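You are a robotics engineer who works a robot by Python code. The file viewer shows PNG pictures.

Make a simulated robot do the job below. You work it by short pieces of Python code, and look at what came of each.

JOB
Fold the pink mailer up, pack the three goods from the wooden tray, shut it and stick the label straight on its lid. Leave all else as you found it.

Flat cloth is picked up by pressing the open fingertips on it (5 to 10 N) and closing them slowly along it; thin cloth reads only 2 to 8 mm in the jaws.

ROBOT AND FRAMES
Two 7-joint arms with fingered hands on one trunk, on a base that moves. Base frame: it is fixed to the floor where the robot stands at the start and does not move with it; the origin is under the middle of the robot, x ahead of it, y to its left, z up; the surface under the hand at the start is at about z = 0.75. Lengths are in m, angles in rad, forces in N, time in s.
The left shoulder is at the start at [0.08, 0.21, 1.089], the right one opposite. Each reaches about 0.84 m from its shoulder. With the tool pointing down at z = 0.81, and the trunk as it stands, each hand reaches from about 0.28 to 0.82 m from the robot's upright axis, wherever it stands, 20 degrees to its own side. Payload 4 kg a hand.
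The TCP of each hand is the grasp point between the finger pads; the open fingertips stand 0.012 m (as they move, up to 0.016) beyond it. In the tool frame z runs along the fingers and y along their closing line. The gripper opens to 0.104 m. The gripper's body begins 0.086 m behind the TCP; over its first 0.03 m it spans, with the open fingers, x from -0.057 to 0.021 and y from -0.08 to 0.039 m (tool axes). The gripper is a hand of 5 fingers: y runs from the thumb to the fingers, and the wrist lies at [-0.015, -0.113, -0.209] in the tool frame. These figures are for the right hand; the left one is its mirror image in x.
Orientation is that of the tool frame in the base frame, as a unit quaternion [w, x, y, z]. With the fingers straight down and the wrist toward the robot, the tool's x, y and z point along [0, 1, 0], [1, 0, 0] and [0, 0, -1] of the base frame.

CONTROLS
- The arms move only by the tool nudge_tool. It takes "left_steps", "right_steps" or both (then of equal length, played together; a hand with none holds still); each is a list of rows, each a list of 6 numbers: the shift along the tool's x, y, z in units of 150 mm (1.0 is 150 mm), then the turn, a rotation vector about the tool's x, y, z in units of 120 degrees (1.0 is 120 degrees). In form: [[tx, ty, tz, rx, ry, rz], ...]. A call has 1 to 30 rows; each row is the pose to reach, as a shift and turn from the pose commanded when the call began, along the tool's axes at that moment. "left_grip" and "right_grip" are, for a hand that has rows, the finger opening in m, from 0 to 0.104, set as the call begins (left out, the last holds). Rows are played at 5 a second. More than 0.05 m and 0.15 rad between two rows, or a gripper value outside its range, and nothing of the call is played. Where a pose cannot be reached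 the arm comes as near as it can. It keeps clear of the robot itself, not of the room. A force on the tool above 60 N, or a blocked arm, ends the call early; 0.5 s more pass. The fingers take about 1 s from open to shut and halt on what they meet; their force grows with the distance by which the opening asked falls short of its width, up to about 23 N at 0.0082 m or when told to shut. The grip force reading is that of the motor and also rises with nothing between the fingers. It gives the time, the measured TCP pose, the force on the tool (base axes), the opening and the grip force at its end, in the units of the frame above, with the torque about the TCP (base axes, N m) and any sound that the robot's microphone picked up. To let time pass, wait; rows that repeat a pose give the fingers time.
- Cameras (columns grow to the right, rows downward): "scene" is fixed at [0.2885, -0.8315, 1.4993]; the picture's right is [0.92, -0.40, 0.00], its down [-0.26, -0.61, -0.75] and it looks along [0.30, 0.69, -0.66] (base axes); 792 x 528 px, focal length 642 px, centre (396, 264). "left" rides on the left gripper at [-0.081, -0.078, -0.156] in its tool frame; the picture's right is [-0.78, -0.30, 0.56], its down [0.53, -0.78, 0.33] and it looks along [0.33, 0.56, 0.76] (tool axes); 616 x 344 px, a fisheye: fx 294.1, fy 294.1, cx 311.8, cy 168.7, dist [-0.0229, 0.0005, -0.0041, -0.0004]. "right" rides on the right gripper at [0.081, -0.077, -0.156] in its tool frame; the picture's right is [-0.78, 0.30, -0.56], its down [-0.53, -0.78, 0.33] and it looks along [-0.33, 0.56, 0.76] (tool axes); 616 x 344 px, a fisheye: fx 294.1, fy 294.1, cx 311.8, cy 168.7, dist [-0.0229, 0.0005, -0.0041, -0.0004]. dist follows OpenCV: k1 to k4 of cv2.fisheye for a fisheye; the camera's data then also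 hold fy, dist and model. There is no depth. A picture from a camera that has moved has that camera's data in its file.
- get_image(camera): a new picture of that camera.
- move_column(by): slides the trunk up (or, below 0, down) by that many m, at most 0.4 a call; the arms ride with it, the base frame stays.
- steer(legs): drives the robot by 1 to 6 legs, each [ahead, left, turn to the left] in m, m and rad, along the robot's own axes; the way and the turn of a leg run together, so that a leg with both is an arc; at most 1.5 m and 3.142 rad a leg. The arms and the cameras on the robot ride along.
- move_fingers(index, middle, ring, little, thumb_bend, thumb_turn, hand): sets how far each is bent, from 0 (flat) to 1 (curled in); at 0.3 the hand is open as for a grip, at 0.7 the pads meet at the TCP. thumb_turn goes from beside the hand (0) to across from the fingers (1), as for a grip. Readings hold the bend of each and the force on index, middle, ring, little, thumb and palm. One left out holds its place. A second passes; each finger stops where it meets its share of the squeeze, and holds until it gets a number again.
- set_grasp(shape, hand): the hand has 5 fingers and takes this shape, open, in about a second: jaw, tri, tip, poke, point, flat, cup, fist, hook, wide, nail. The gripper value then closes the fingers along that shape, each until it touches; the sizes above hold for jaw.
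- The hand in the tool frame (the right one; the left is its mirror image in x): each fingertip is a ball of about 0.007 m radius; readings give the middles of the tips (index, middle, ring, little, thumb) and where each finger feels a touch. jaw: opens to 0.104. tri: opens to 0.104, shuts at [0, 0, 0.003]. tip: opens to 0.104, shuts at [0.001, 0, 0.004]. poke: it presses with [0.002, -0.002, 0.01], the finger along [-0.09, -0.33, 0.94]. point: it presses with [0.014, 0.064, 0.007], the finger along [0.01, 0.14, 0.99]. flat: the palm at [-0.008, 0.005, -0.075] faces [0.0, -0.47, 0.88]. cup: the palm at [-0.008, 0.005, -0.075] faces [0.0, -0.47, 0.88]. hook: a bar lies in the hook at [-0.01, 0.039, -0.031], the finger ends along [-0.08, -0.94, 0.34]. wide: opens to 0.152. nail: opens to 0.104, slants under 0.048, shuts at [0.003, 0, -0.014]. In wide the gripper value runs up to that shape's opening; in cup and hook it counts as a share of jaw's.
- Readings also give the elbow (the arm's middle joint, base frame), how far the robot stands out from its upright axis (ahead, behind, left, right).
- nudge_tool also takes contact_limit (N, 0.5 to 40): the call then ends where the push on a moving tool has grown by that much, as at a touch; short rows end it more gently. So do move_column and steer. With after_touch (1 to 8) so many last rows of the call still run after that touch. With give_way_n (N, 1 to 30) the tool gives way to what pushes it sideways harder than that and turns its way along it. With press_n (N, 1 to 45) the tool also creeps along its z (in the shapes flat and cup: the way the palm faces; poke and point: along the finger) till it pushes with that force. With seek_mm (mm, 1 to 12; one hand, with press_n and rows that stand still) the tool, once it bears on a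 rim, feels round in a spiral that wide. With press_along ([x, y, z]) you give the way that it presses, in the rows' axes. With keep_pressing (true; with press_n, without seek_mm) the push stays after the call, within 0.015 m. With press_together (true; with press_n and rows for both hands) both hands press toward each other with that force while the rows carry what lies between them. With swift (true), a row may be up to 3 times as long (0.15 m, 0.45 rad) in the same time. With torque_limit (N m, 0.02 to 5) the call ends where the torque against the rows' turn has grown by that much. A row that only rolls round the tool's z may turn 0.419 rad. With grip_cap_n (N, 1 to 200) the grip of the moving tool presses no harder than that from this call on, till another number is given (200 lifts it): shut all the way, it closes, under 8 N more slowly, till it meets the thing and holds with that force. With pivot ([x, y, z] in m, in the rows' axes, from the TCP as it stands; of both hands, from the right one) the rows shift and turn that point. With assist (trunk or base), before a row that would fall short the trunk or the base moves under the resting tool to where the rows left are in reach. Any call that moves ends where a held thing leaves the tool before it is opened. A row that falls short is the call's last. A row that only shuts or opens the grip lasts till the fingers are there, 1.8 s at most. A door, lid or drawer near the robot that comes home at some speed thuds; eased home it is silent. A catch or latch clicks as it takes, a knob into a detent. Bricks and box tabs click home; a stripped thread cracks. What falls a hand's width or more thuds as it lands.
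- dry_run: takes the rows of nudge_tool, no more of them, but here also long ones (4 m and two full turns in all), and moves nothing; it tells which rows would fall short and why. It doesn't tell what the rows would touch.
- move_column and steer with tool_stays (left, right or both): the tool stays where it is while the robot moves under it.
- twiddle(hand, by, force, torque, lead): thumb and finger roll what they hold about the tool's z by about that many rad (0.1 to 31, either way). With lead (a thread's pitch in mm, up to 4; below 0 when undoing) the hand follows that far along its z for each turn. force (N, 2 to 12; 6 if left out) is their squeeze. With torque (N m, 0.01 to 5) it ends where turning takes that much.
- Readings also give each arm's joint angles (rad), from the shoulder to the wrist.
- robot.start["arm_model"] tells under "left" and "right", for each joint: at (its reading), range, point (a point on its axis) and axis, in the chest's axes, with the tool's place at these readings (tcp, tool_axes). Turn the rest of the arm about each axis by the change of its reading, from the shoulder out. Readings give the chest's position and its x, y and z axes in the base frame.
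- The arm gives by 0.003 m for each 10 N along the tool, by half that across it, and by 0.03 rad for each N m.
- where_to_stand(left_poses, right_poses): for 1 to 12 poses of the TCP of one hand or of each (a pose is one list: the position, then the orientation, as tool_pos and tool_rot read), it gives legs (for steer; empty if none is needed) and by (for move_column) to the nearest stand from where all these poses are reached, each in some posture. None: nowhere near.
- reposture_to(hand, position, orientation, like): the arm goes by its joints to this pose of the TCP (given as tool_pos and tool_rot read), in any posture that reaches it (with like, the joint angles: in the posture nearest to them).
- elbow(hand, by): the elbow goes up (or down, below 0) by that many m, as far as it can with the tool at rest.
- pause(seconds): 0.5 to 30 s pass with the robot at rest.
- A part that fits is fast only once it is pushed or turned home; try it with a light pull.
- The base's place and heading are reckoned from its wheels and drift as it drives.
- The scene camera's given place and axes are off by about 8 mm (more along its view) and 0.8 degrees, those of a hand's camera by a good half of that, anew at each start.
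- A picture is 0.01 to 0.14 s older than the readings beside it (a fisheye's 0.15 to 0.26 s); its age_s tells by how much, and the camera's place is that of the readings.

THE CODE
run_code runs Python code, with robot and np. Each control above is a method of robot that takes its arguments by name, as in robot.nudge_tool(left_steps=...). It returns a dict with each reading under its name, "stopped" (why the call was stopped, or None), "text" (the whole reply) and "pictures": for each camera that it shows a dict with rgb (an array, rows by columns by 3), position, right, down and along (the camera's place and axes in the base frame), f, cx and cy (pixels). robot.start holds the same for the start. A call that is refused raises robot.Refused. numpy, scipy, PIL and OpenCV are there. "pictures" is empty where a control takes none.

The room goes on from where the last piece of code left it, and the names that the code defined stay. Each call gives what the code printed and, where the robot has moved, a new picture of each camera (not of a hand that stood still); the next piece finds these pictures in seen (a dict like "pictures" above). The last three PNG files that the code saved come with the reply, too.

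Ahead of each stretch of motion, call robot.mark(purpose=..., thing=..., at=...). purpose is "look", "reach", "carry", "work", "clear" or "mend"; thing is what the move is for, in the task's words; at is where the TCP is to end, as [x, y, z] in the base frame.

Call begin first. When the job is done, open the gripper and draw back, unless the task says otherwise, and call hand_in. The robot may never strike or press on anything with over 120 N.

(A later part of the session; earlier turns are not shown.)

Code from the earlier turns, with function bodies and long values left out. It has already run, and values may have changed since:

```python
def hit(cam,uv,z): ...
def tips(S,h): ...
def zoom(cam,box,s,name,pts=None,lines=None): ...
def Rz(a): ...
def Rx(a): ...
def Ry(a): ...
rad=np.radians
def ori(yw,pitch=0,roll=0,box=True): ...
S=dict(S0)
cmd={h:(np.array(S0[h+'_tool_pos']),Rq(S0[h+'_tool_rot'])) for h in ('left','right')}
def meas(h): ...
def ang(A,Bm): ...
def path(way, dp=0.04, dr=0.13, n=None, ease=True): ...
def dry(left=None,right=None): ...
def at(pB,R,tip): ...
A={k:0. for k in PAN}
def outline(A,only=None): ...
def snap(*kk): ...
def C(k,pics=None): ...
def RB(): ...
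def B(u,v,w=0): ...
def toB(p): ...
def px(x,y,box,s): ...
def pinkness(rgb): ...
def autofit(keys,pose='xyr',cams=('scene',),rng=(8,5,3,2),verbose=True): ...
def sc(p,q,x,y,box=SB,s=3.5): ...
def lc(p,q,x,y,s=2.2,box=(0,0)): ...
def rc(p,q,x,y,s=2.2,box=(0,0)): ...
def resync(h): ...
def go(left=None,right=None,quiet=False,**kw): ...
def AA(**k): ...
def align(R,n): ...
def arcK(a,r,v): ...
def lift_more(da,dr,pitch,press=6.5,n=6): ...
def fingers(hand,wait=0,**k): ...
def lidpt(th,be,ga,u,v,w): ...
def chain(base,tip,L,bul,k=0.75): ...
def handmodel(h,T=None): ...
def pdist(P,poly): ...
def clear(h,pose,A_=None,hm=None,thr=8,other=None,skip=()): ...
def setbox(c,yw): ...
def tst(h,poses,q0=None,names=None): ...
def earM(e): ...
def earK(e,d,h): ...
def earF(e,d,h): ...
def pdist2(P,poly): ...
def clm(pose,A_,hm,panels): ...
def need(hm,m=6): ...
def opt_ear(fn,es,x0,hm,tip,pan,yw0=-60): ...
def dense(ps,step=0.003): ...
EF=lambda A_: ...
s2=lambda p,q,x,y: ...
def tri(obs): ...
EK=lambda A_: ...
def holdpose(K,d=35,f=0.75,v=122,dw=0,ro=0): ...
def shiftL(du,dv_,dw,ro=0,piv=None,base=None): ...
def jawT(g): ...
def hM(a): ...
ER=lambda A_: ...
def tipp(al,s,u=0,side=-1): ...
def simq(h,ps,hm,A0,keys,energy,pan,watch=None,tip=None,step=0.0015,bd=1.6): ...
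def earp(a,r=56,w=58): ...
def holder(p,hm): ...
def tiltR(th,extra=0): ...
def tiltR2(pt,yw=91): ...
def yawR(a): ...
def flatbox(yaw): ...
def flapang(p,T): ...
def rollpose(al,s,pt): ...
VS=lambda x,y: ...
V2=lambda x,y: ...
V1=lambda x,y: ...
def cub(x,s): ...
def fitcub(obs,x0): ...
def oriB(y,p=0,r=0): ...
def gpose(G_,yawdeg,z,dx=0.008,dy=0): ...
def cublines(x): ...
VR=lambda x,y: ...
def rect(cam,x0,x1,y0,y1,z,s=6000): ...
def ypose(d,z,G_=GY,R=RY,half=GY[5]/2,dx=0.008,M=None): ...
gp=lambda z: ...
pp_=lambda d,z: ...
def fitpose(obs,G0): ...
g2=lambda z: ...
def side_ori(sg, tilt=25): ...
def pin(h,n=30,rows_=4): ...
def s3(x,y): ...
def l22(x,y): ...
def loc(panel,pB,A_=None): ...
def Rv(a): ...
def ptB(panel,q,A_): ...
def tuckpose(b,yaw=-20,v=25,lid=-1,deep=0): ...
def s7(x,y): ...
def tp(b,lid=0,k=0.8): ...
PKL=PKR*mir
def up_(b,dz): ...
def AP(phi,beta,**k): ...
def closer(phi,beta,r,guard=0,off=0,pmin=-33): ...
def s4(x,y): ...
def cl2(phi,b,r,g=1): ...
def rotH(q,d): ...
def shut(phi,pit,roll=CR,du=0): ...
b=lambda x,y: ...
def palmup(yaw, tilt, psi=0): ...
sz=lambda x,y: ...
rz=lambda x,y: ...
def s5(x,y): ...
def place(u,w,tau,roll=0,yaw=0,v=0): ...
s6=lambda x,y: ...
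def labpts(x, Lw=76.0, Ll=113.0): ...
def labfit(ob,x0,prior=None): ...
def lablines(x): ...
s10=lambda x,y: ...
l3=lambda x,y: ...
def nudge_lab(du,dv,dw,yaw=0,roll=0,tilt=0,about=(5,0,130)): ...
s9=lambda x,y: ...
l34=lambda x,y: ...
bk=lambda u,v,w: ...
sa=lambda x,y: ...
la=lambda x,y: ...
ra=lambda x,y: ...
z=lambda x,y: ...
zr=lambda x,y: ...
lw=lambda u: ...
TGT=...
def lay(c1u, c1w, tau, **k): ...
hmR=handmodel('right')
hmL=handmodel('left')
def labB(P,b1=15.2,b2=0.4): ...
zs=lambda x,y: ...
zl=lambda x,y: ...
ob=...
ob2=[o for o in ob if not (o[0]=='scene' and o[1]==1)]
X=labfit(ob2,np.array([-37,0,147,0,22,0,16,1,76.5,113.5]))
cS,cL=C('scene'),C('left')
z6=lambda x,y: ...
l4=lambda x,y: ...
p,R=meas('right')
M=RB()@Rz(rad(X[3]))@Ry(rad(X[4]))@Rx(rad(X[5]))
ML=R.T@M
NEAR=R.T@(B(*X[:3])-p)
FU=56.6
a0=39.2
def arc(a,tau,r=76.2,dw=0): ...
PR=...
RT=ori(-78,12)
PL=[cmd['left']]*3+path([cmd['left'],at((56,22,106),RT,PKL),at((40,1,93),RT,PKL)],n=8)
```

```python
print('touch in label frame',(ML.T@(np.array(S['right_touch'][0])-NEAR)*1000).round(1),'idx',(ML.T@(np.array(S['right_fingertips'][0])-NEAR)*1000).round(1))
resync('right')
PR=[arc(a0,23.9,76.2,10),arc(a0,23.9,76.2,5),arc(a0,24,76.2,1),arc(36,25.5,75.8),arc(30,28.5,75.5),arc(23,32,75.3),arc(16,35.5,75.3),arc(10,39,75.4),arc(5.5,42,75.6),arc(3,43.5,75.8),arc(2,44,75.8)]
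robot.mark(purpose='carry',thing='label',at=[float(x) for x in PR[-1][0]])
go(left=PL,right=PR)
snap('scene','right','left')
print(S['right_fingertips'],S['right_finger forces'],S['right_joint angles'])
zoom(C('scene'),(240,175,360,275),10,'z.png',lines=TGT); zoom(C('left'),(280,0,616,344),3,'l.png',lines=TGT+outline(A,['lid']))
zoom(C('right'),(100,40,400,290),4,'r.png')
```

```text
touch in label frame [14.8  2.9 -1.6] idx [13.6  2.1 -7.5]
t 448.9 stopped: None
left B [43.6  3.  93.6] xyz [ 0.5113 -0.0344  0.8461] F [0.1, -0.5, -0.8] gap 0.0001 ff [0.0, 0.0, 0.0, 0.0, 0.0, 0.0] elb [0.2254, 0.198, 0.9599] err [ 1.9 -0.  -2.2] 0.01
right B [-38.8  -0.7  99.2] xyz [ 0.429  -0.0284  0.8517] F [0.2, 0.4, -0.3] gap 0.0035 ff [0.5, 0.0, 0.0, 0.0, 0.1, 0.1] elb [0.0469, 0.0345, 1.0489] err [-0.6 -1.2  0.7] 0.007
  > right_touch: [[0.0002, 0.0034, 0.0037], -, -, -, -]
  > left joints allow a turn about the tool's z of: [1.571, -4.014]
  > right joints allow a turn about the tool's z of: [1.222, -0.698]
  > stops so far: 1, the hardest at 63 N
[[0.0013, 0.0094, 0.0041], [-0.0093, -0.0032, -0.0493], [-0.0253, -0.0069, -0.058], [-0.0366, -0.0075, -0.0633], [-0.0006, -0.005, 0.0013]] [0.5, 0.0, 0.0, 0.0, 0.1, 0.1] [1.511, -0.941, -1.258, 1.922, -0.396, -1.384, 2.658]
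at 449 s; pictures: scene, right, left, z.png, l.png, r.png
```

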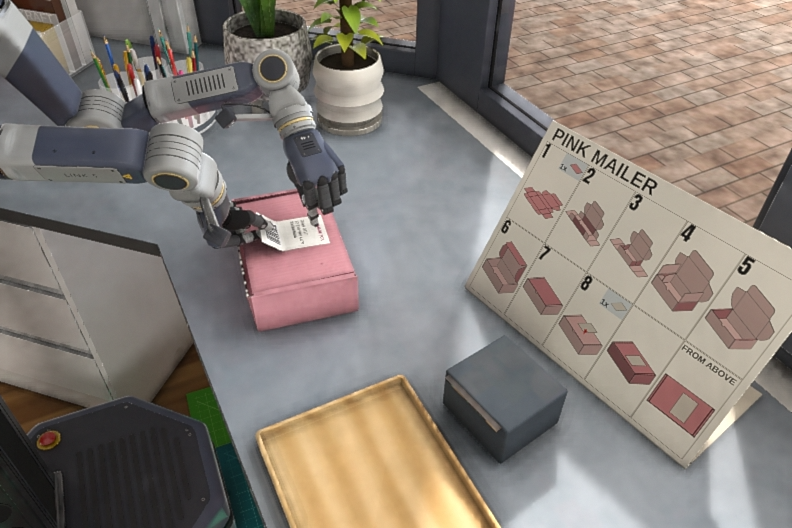

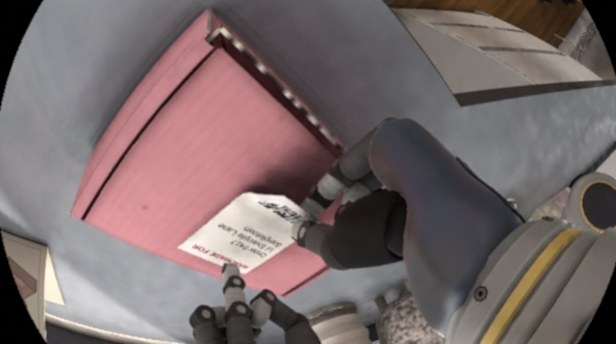

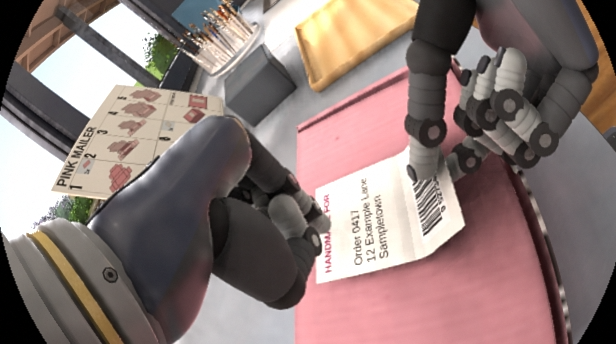

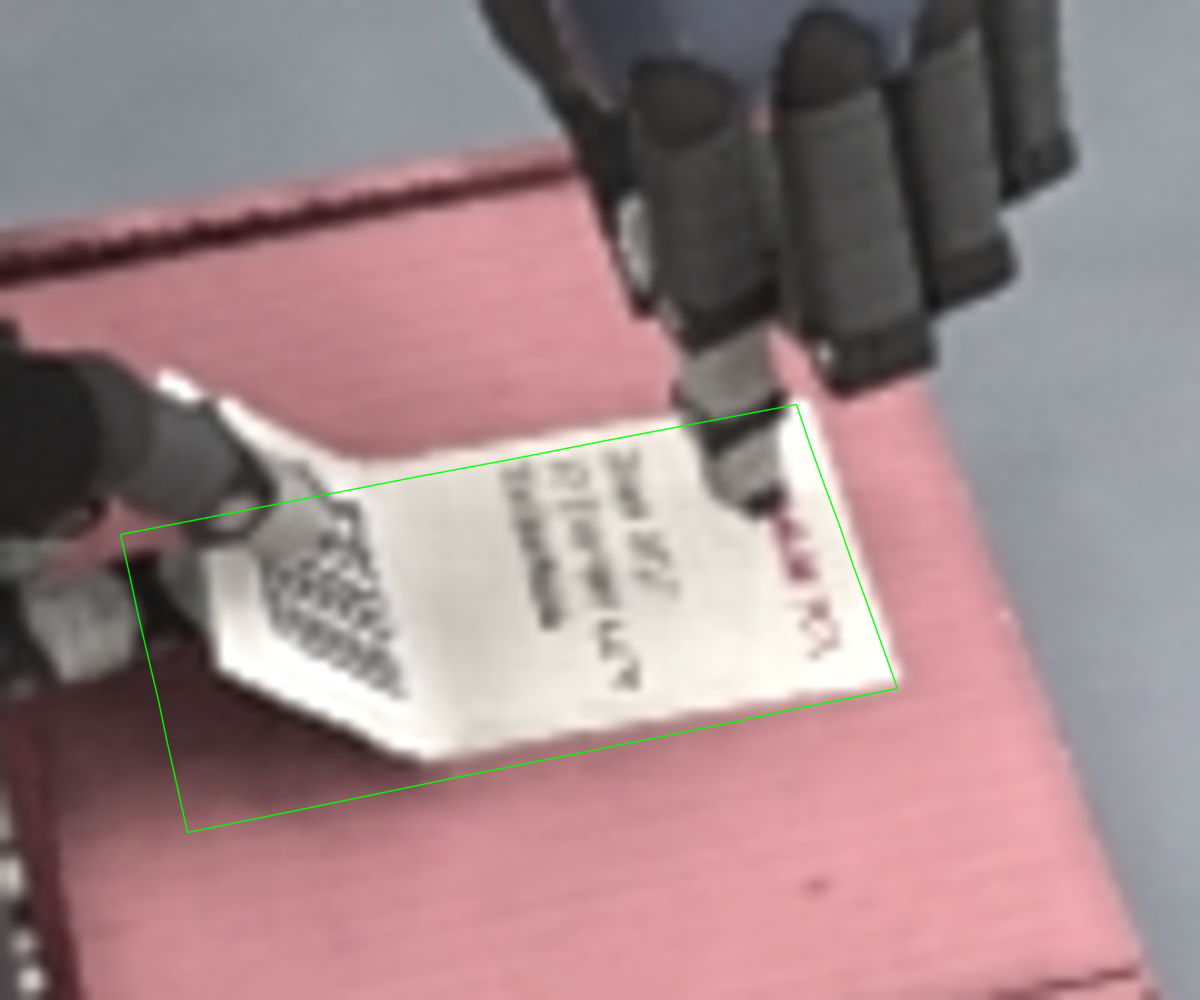

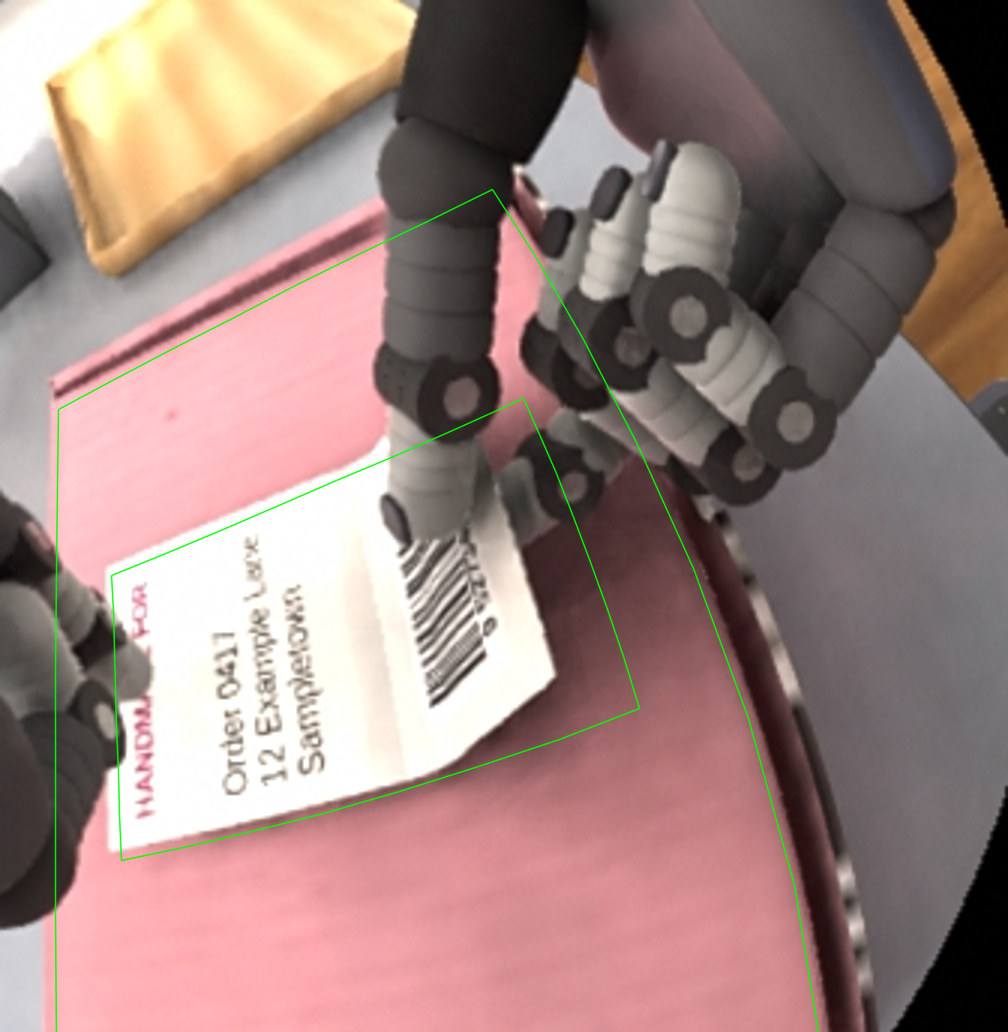

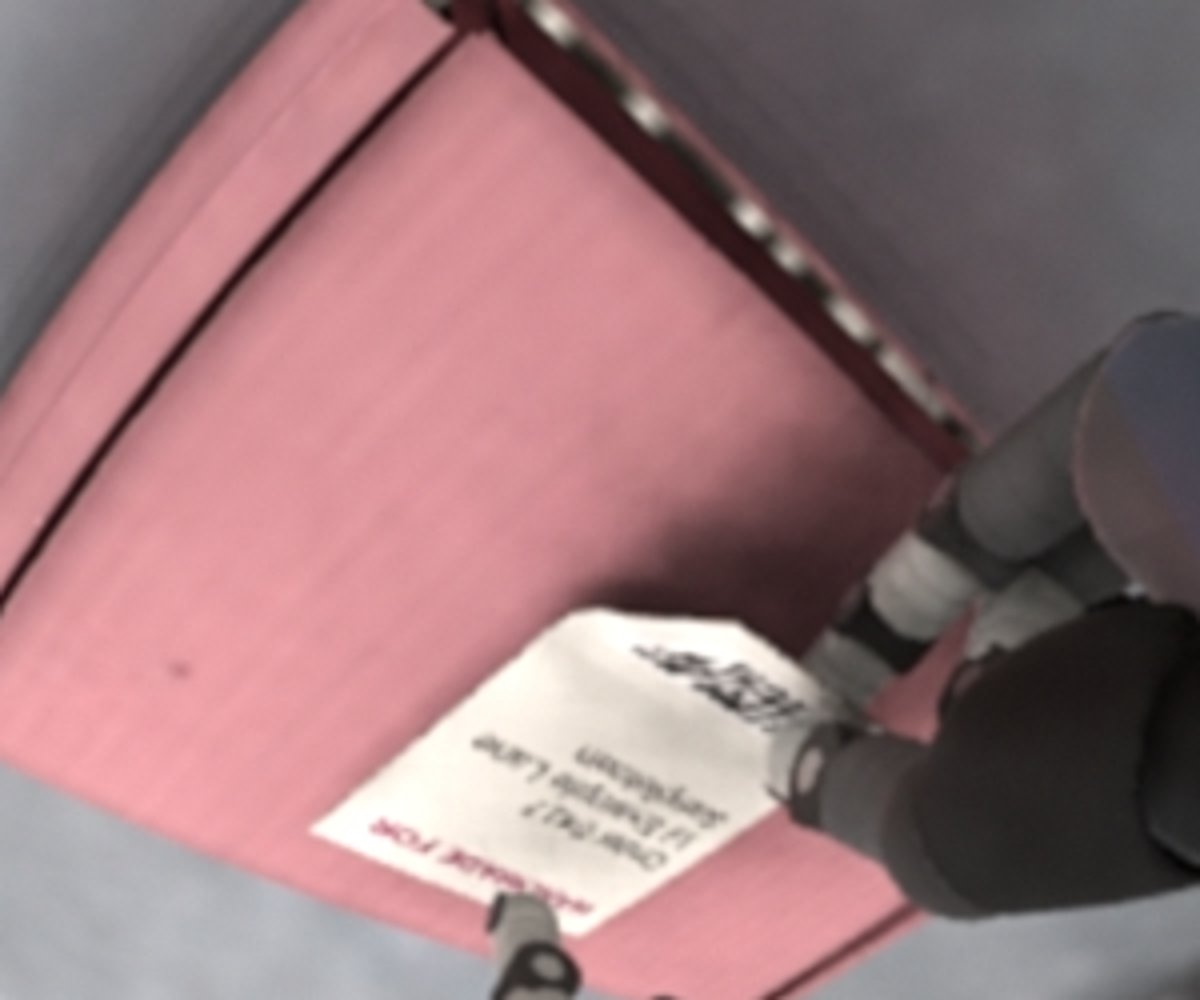

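```python
resync('left')
robot.mark(purpose='work',thing='stick the label',at=[float(x) for x in cmd['left'][0]-np.array([0,0,0.011])])
r=pin('left',10,9)
print(r['text'][-600:])
print(toB(tips(S,'left'))[0].round(1),S['right_fingertips'])
snap('scene','right','left')
zoom(C('scene'),(240,175,360,275),10,'z.png',lines=TGT); zoom(C('left'),(280,0,616,344),3,'l.png',lines=TGT+outline(A,['lid']))
```

```text
t 450.5 stopped: stopped in row 6 (right hand): the held thing left the tool; the commanded pose is now the measured one
left B [44.2  2.5 84.2] xyz [ 0.5118 -0.035   0.8367] F [-0.3, 1.3, 2.2] gap 0.0001 ff [2.5, 0.1, 0.0, 0.1, 0.0, 0.1] elb [0.2266, 0.1954, 0.9544] err [-0.1  0.3  0.7] 0.012
right B [-38.6  -0.8  99.2] xyz [ 0.4292 -0.0285  0.8517] F [-0.2, -0.2, 0.3] gap 0.0035 ff [0.6, 0.0, 0.1, 0.1, 0.1, 0.0] elb [0.0476, 0.0364, 1.0483] err [-0.4 -1.3  0.7] 0.007
  > left_mean force: [-0.25, -0.19, 2.88]
  > left_touch: [[-0.0045, 0.0034, 0.0108], -, -, -, -]
  > right_mean force: [0.06, 0.42, 0.13]
  > right_touch: [[-0.0002, 0.0039, 0.0039], -, -, -, -]
  > left joints allow a turn about the tool's z of: [1.396, -2.269]
  > stops so far: 1, the hardest at 63 N
  > stopped in row 6 (right hand): the held thing left the tool; the commanded pose is now the measured one
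0.0039, 0.0039], -, -, -, -]
right_joint angles: [1.511, -0.941, -1.258, 1.92, -0.396, -1.384, 2.658]
right_elbow: [0.0476, 0.0364, 1.0483]
left joints allow a turn about the tool's z of: [1.396, -2.269]
trunk travel left (down, up): [-0.596, 0.244]
robot x, y, heading: [-0.0003, -0.0015, 0.0]
stands out: [0.574, 0.27, 0.283, 0.286]
chest position: [0.002, 0.0006, 1.2208]
chest axes: [[1.0, 0.0001, -0.0018], [-0.0001, 1.0, -0.0007], [0.0018, 0.0007, 1.0]]
stops so far: 1, the hardest at 63 N
stopped in row 6 (right hand): the held thing left the tool; the commanded pose is now the measured one
[42.1  1.2 81.2] [[0.0015, 0.0101, 0.0031], [-0.0093, -0.0032, -0.0493], [-0.0253, -0.0069, -0.058], [-0.0366, -0.0075, -0.0633], [-0.0006, -0.005, 0.0013]]
at 450 s; pictures: scene, left, z.png, l.png
```

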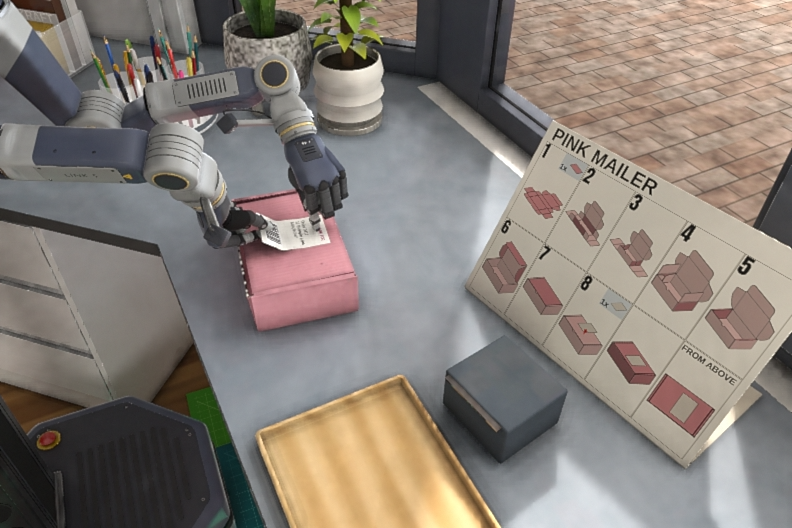

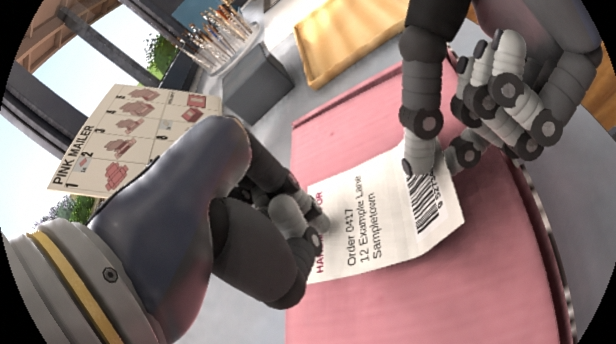

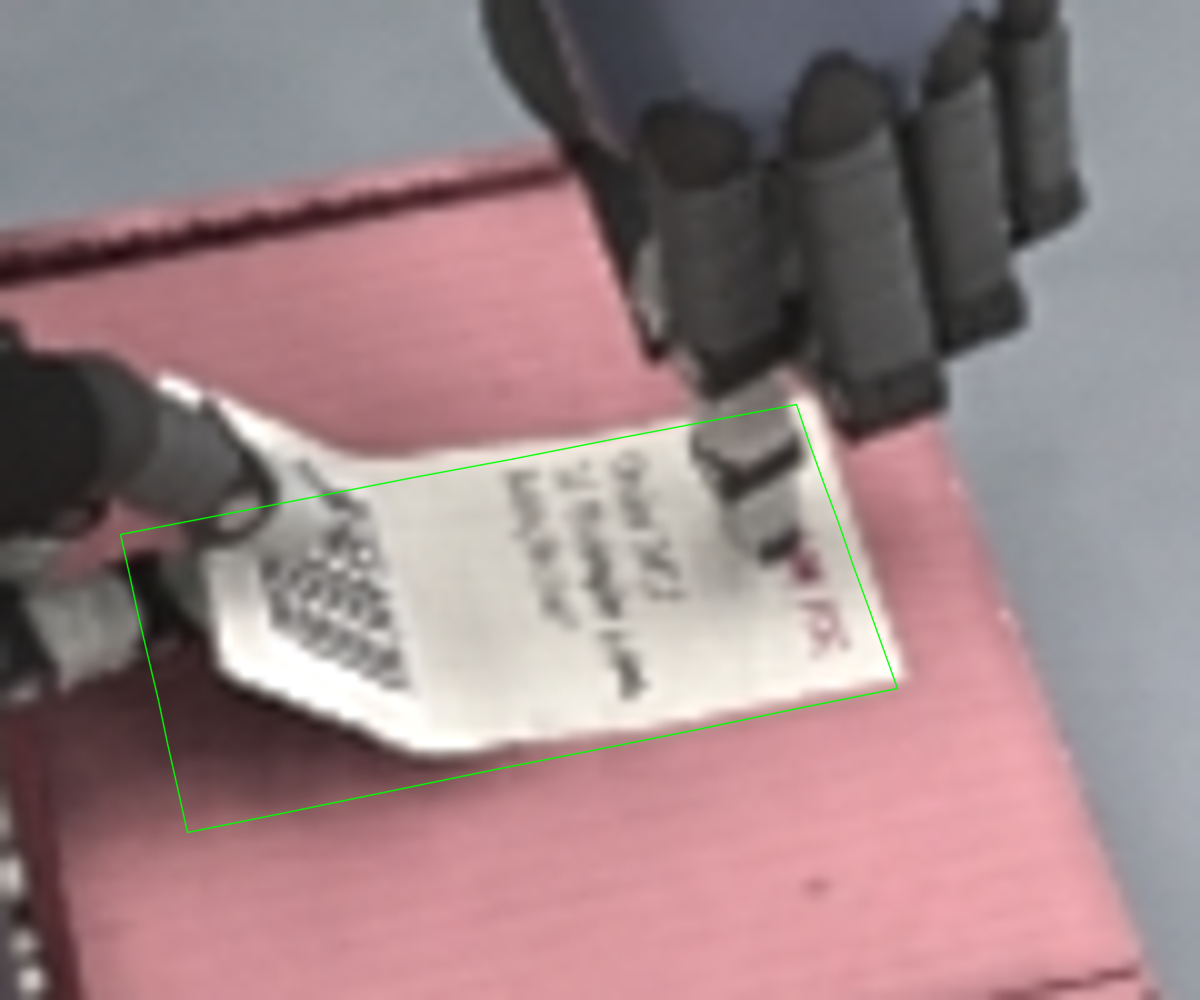

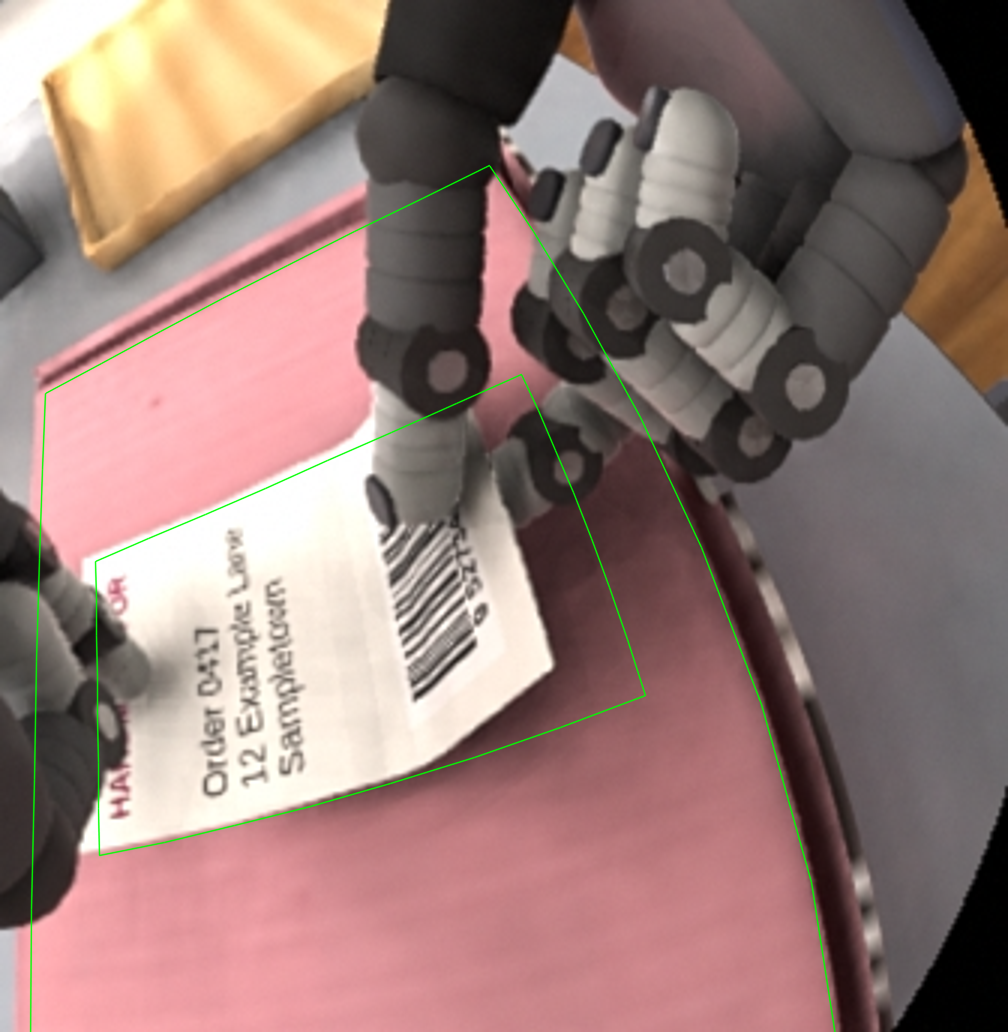

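```python
p,R=meas('left'); cmd['left']=(p,cmd['left'][1]); cmd['right']=meas('right')
r=pin('left',10,8)
print(toB(tips(S,'left'))[0].round(1),S['right_fingertips'])
snap('scene','right','left')
zoom(C('scene'),(240,175,360,275),10,'z.png',lines=TGT); zoom(C('left'),(280,0,616,344),3,'l.png',lines=TGT+outline(A,['lid']))
```

```text
t 452.6 stopped: None
left B [44.3  2.5 84. ] xyz [ 0.5119 -0.035   0.8365] F [-0.7, 0.9, 10.4] gap 0.0001 ff [10.0, 0.0, 0.1, 0.0, 0.0, 0.0] elb [0.2266, 0.1954, 0.9544] err [-0.2  0.5  3.1] 0.002
right B [-39.1  -0.6  99.5] xyz [ 0.4287 -0.0283  0.852 ] F [0.2, -0.5, 0.0] gap 0.0035 ff [0.5, 0.1, 0.0, 0.0, 0.1, 0.0] elb [0.0476, 0.0364, 1.0483] err [-0.5  0.2  0.3] 0.003
  > left_mean force: [-0.92, 1.15, 8.8]
  > left_still pressing with: 10
  > left_touch: [[-0.0053, 0.0042, 0.0101], -, -, -, -]
  > right_mean force: [0.09, 0.12, -0.29]
  > right_touch: [[0.0001, 0.0043, 0.0038], -, -, -, -]
  > left joints allow a turn about the tool's z of: [1.396, -2.094]
  > stops so far: 1, the hardest at 63 N
[42.3  1.2 81. ] [[0.0015, 0.0101, 0.0031], [-0.0093, -0.0032, -0.0493], [-0.0253, -0.0069, -0.058], [-0.0366, -0.0075, -0.0633], [-0.0006, -0.005, 0.0013]]
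at 453 s; pictures: scene, z.png, l.png
```

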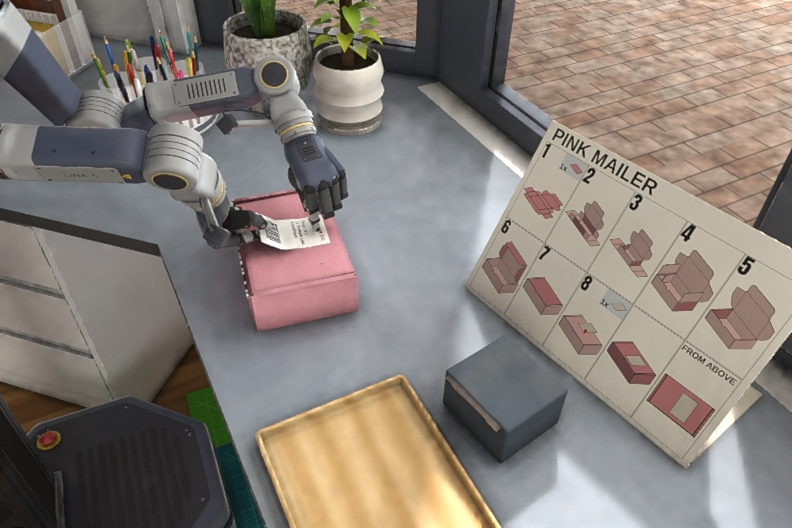

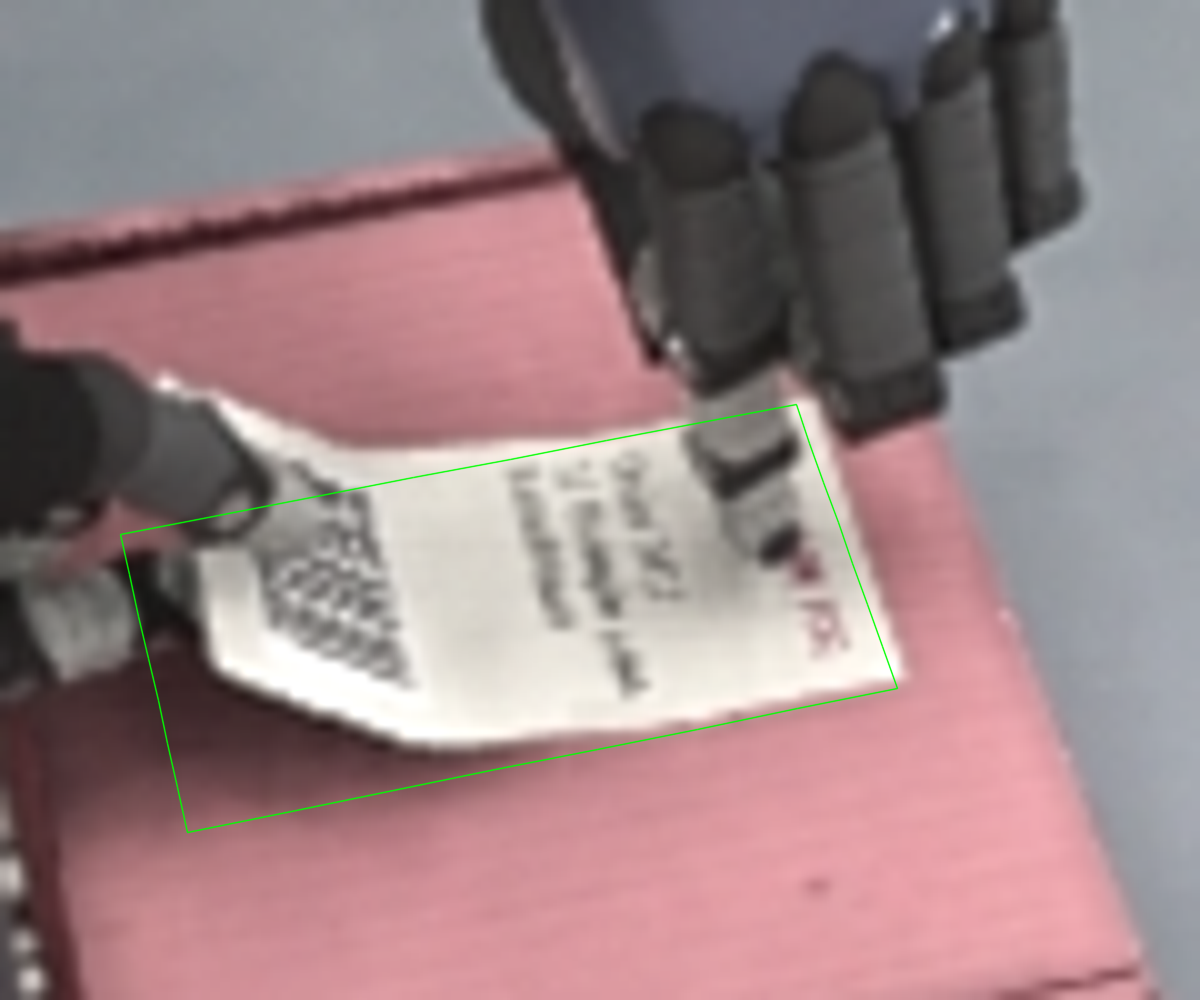

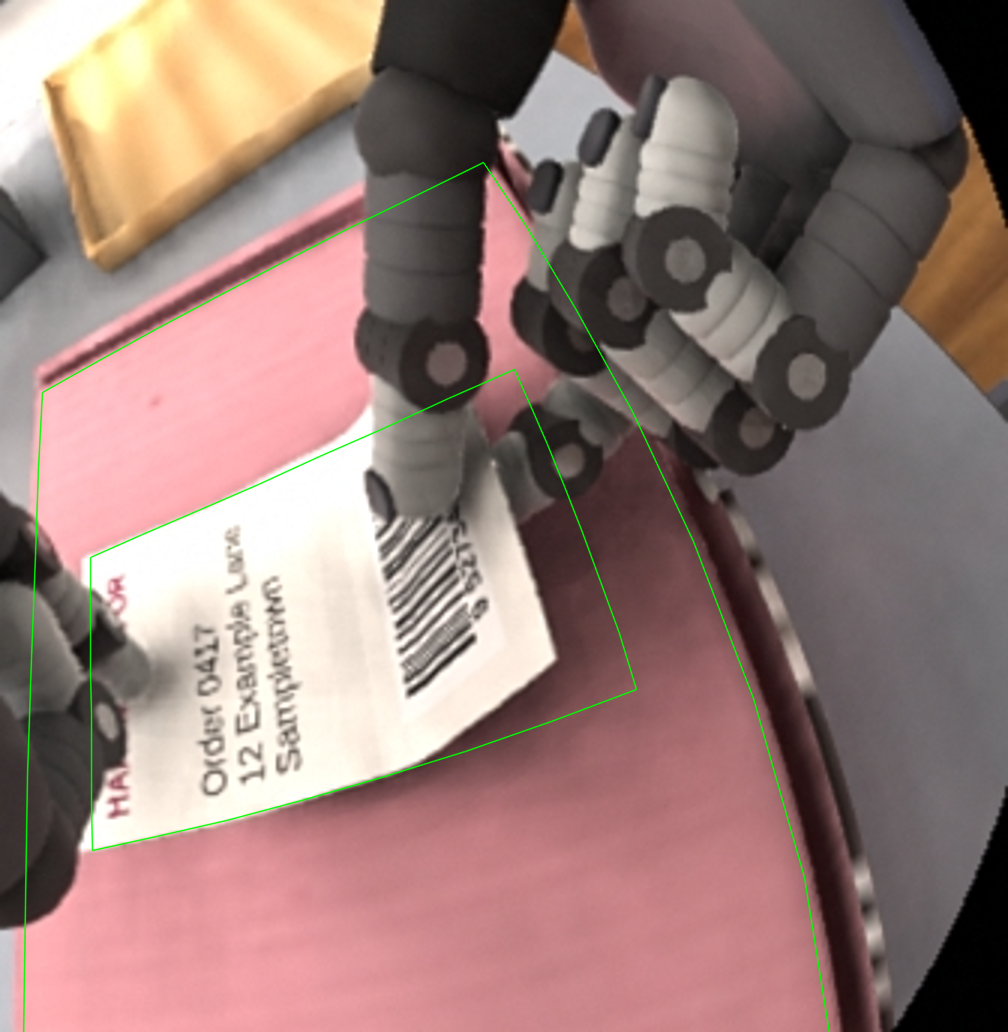

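```python
p,R=cmd['right']; bk=lambda u,v,w:(p+RB()@np.array([u,v,w])/1000,R)
PR=[bk(-3,0,0.3),bk(-8,0,1),bk(-14,0,2),bk(-20,0,3),bk(-26,0,4),bk(-32,0,5.5),bk(-37,0,7)]
for P in PR[::2]: print(clear('right',P,hm=hmR,thr=8))
robot.mark(purpose='clear',thing='label',at=[float(x) for x in PR[-1][0]])
fingers('right',thumb_bend=0.6)
print(toB(tips(S,'right'))[[0,4]].round(1))
go(right=PR,contact_limit=3.5)
print(toB(tips(S,'right'))[[0,4]].round(1),S['right_finger forces'])
snap('scene','right','left')
zoom(C('scene'),(220,175,360,290),8.5,'z.png',lines=TGT); zoom(C('left'),(280,0,616,344),3,'l.png',lines=TGT+outline(A,['lid']))
```

```text
idx0/F:5 idx1/F:7 idx1/lid:7 idx2/lid:8
idx1/F:6
idx1/F:7

454.6 [0.68, 0.94, 0.96, 0.98, 0.69, 1.0] [[0.0011, 0.0091, 0.0033], [-0.0093, -0.0032, -0.0493], [-0.0253, -0.0069, -0.058], [-0.0366, -0.0075, -0.0633], [0.001, -0.0074, 0.0021]] [0.5, 0.0, 0.0, 0.0, 0.1, 0.0] [[0.0001, 0.0044, 0.0043], None, None, None, None] [-0.6  0.4  0.3]
[[-41.6   1.1  90.1]
 [-33.   -2.1 103.9]]
t 455.6 stopped: stopped in row 3 (right hand): the force on the tool changed by as much as was asked; the commanded pose now lies on the row's line, as far along as the tool got
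left B [44.2  2.7 84.1] xyz [ 0.5118 -0.0348  0.8366] F [-1.4, 1.6, 9.7] gap 0.0001 ff [10.0, 0.1, 0.0, 0.0, 0.1, 0.0] elb [0.226, 0.1969, 0.9579] err [-0.3  0.7  3.2] 0.002
right B [-41.5  -0.8 100.1] xyz [ 0.4263 -0.0282  0.8526] F [-0.3, -0.2, -0.7] gap 0.0057 ff [0.7, 0.0, 0.0, 0.0, 0.0, 0.0] elb [0.0462, 0.0351, 1.0515] err [0. 0. 0.] 0.004
  > left_still pressing with: 10
  > left_touch: [[-0.0053, 0.0035, 0.0108], -, -, -, -]
  > right_touch: [[0.0007, 0.003, 0.0026], -, -, -, -]
  > right joints allow a turn about the tool's z of: [1.222, -0.698]
  > stops so far: 1, the hardest at 63 N
  > stopped in row 3 (right hand): the force on the tool changed by as much as was asked; the commanded pose now lies on the row's line, as far along as the tool got
[[-44.    1.   90.8]
 [-33.6  -2.1 109. ]] [0.7, 0.0, 0.0, 0.0, 0.0, 0.0]
at 456 s; pictures: scene, z.png, l.png
```

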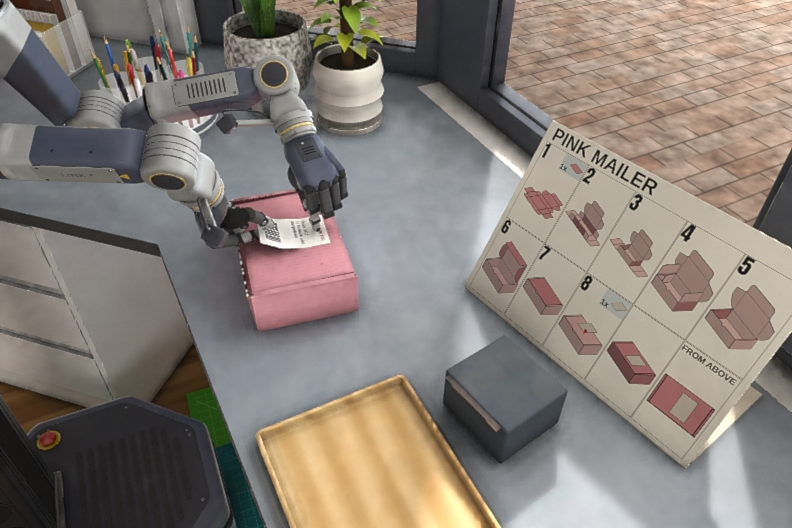

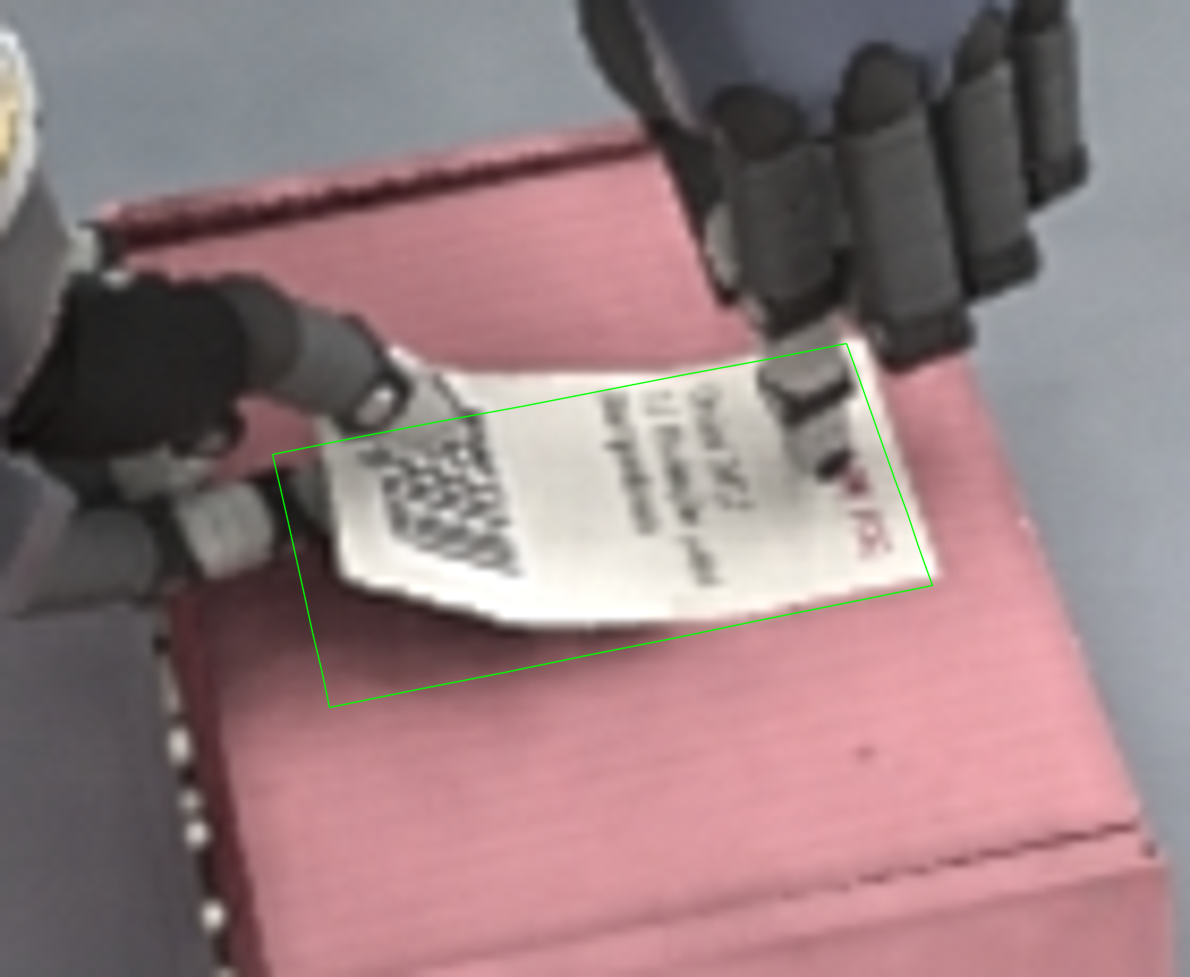

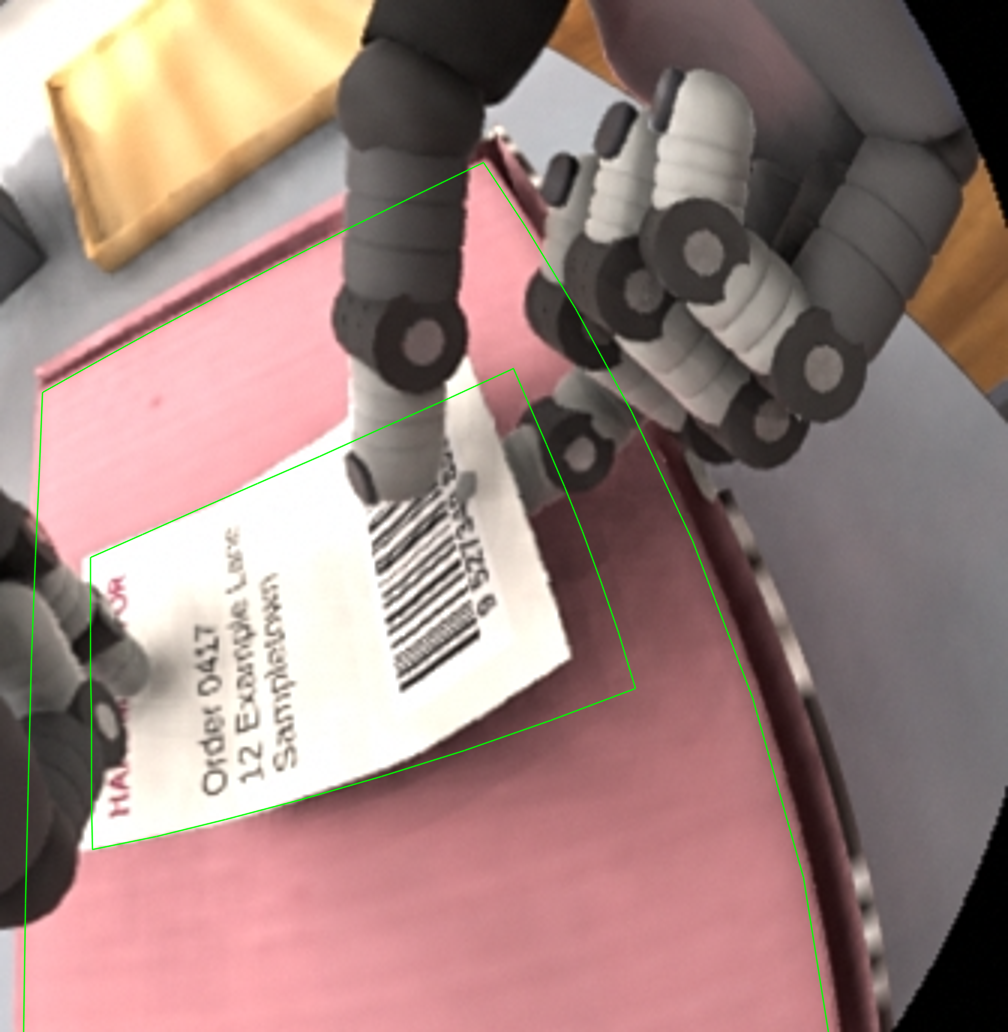

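```python
snap('scene','right','left')
T=tips(S,'right'); p,R=meas('right'); tc=p+R@np.array(S['right_touch'][0])
print(S['right_bend'],S['right_fingertips'],toB(tc).round(1))
zoom(C('left'),(390,110,500,200),11,'l.png',pts=[T[0],tc]); zoom(C('right'),(260,160,370,260),10,'r.png',pts=[T[0],tc]); zoom(C('scene'),(240,205,300,260),18,'z.png',pts=[T[0],tc])
```

```text
[0.69, 0.94, 0.96, 0.98, 0.66, 1.0] [[0.0011, 0.0091, 0.0033], [-0.0093, -0.0032, -0.0493], [-0.0253, -0.0069, -0.058], [-0.0366, -0.0075, -0.0633], [-0.0004, -0.0119, 0.0014]] [-41.1   0.   96.2]
at 456 s; pictures: l.png, r.png, z.png
```

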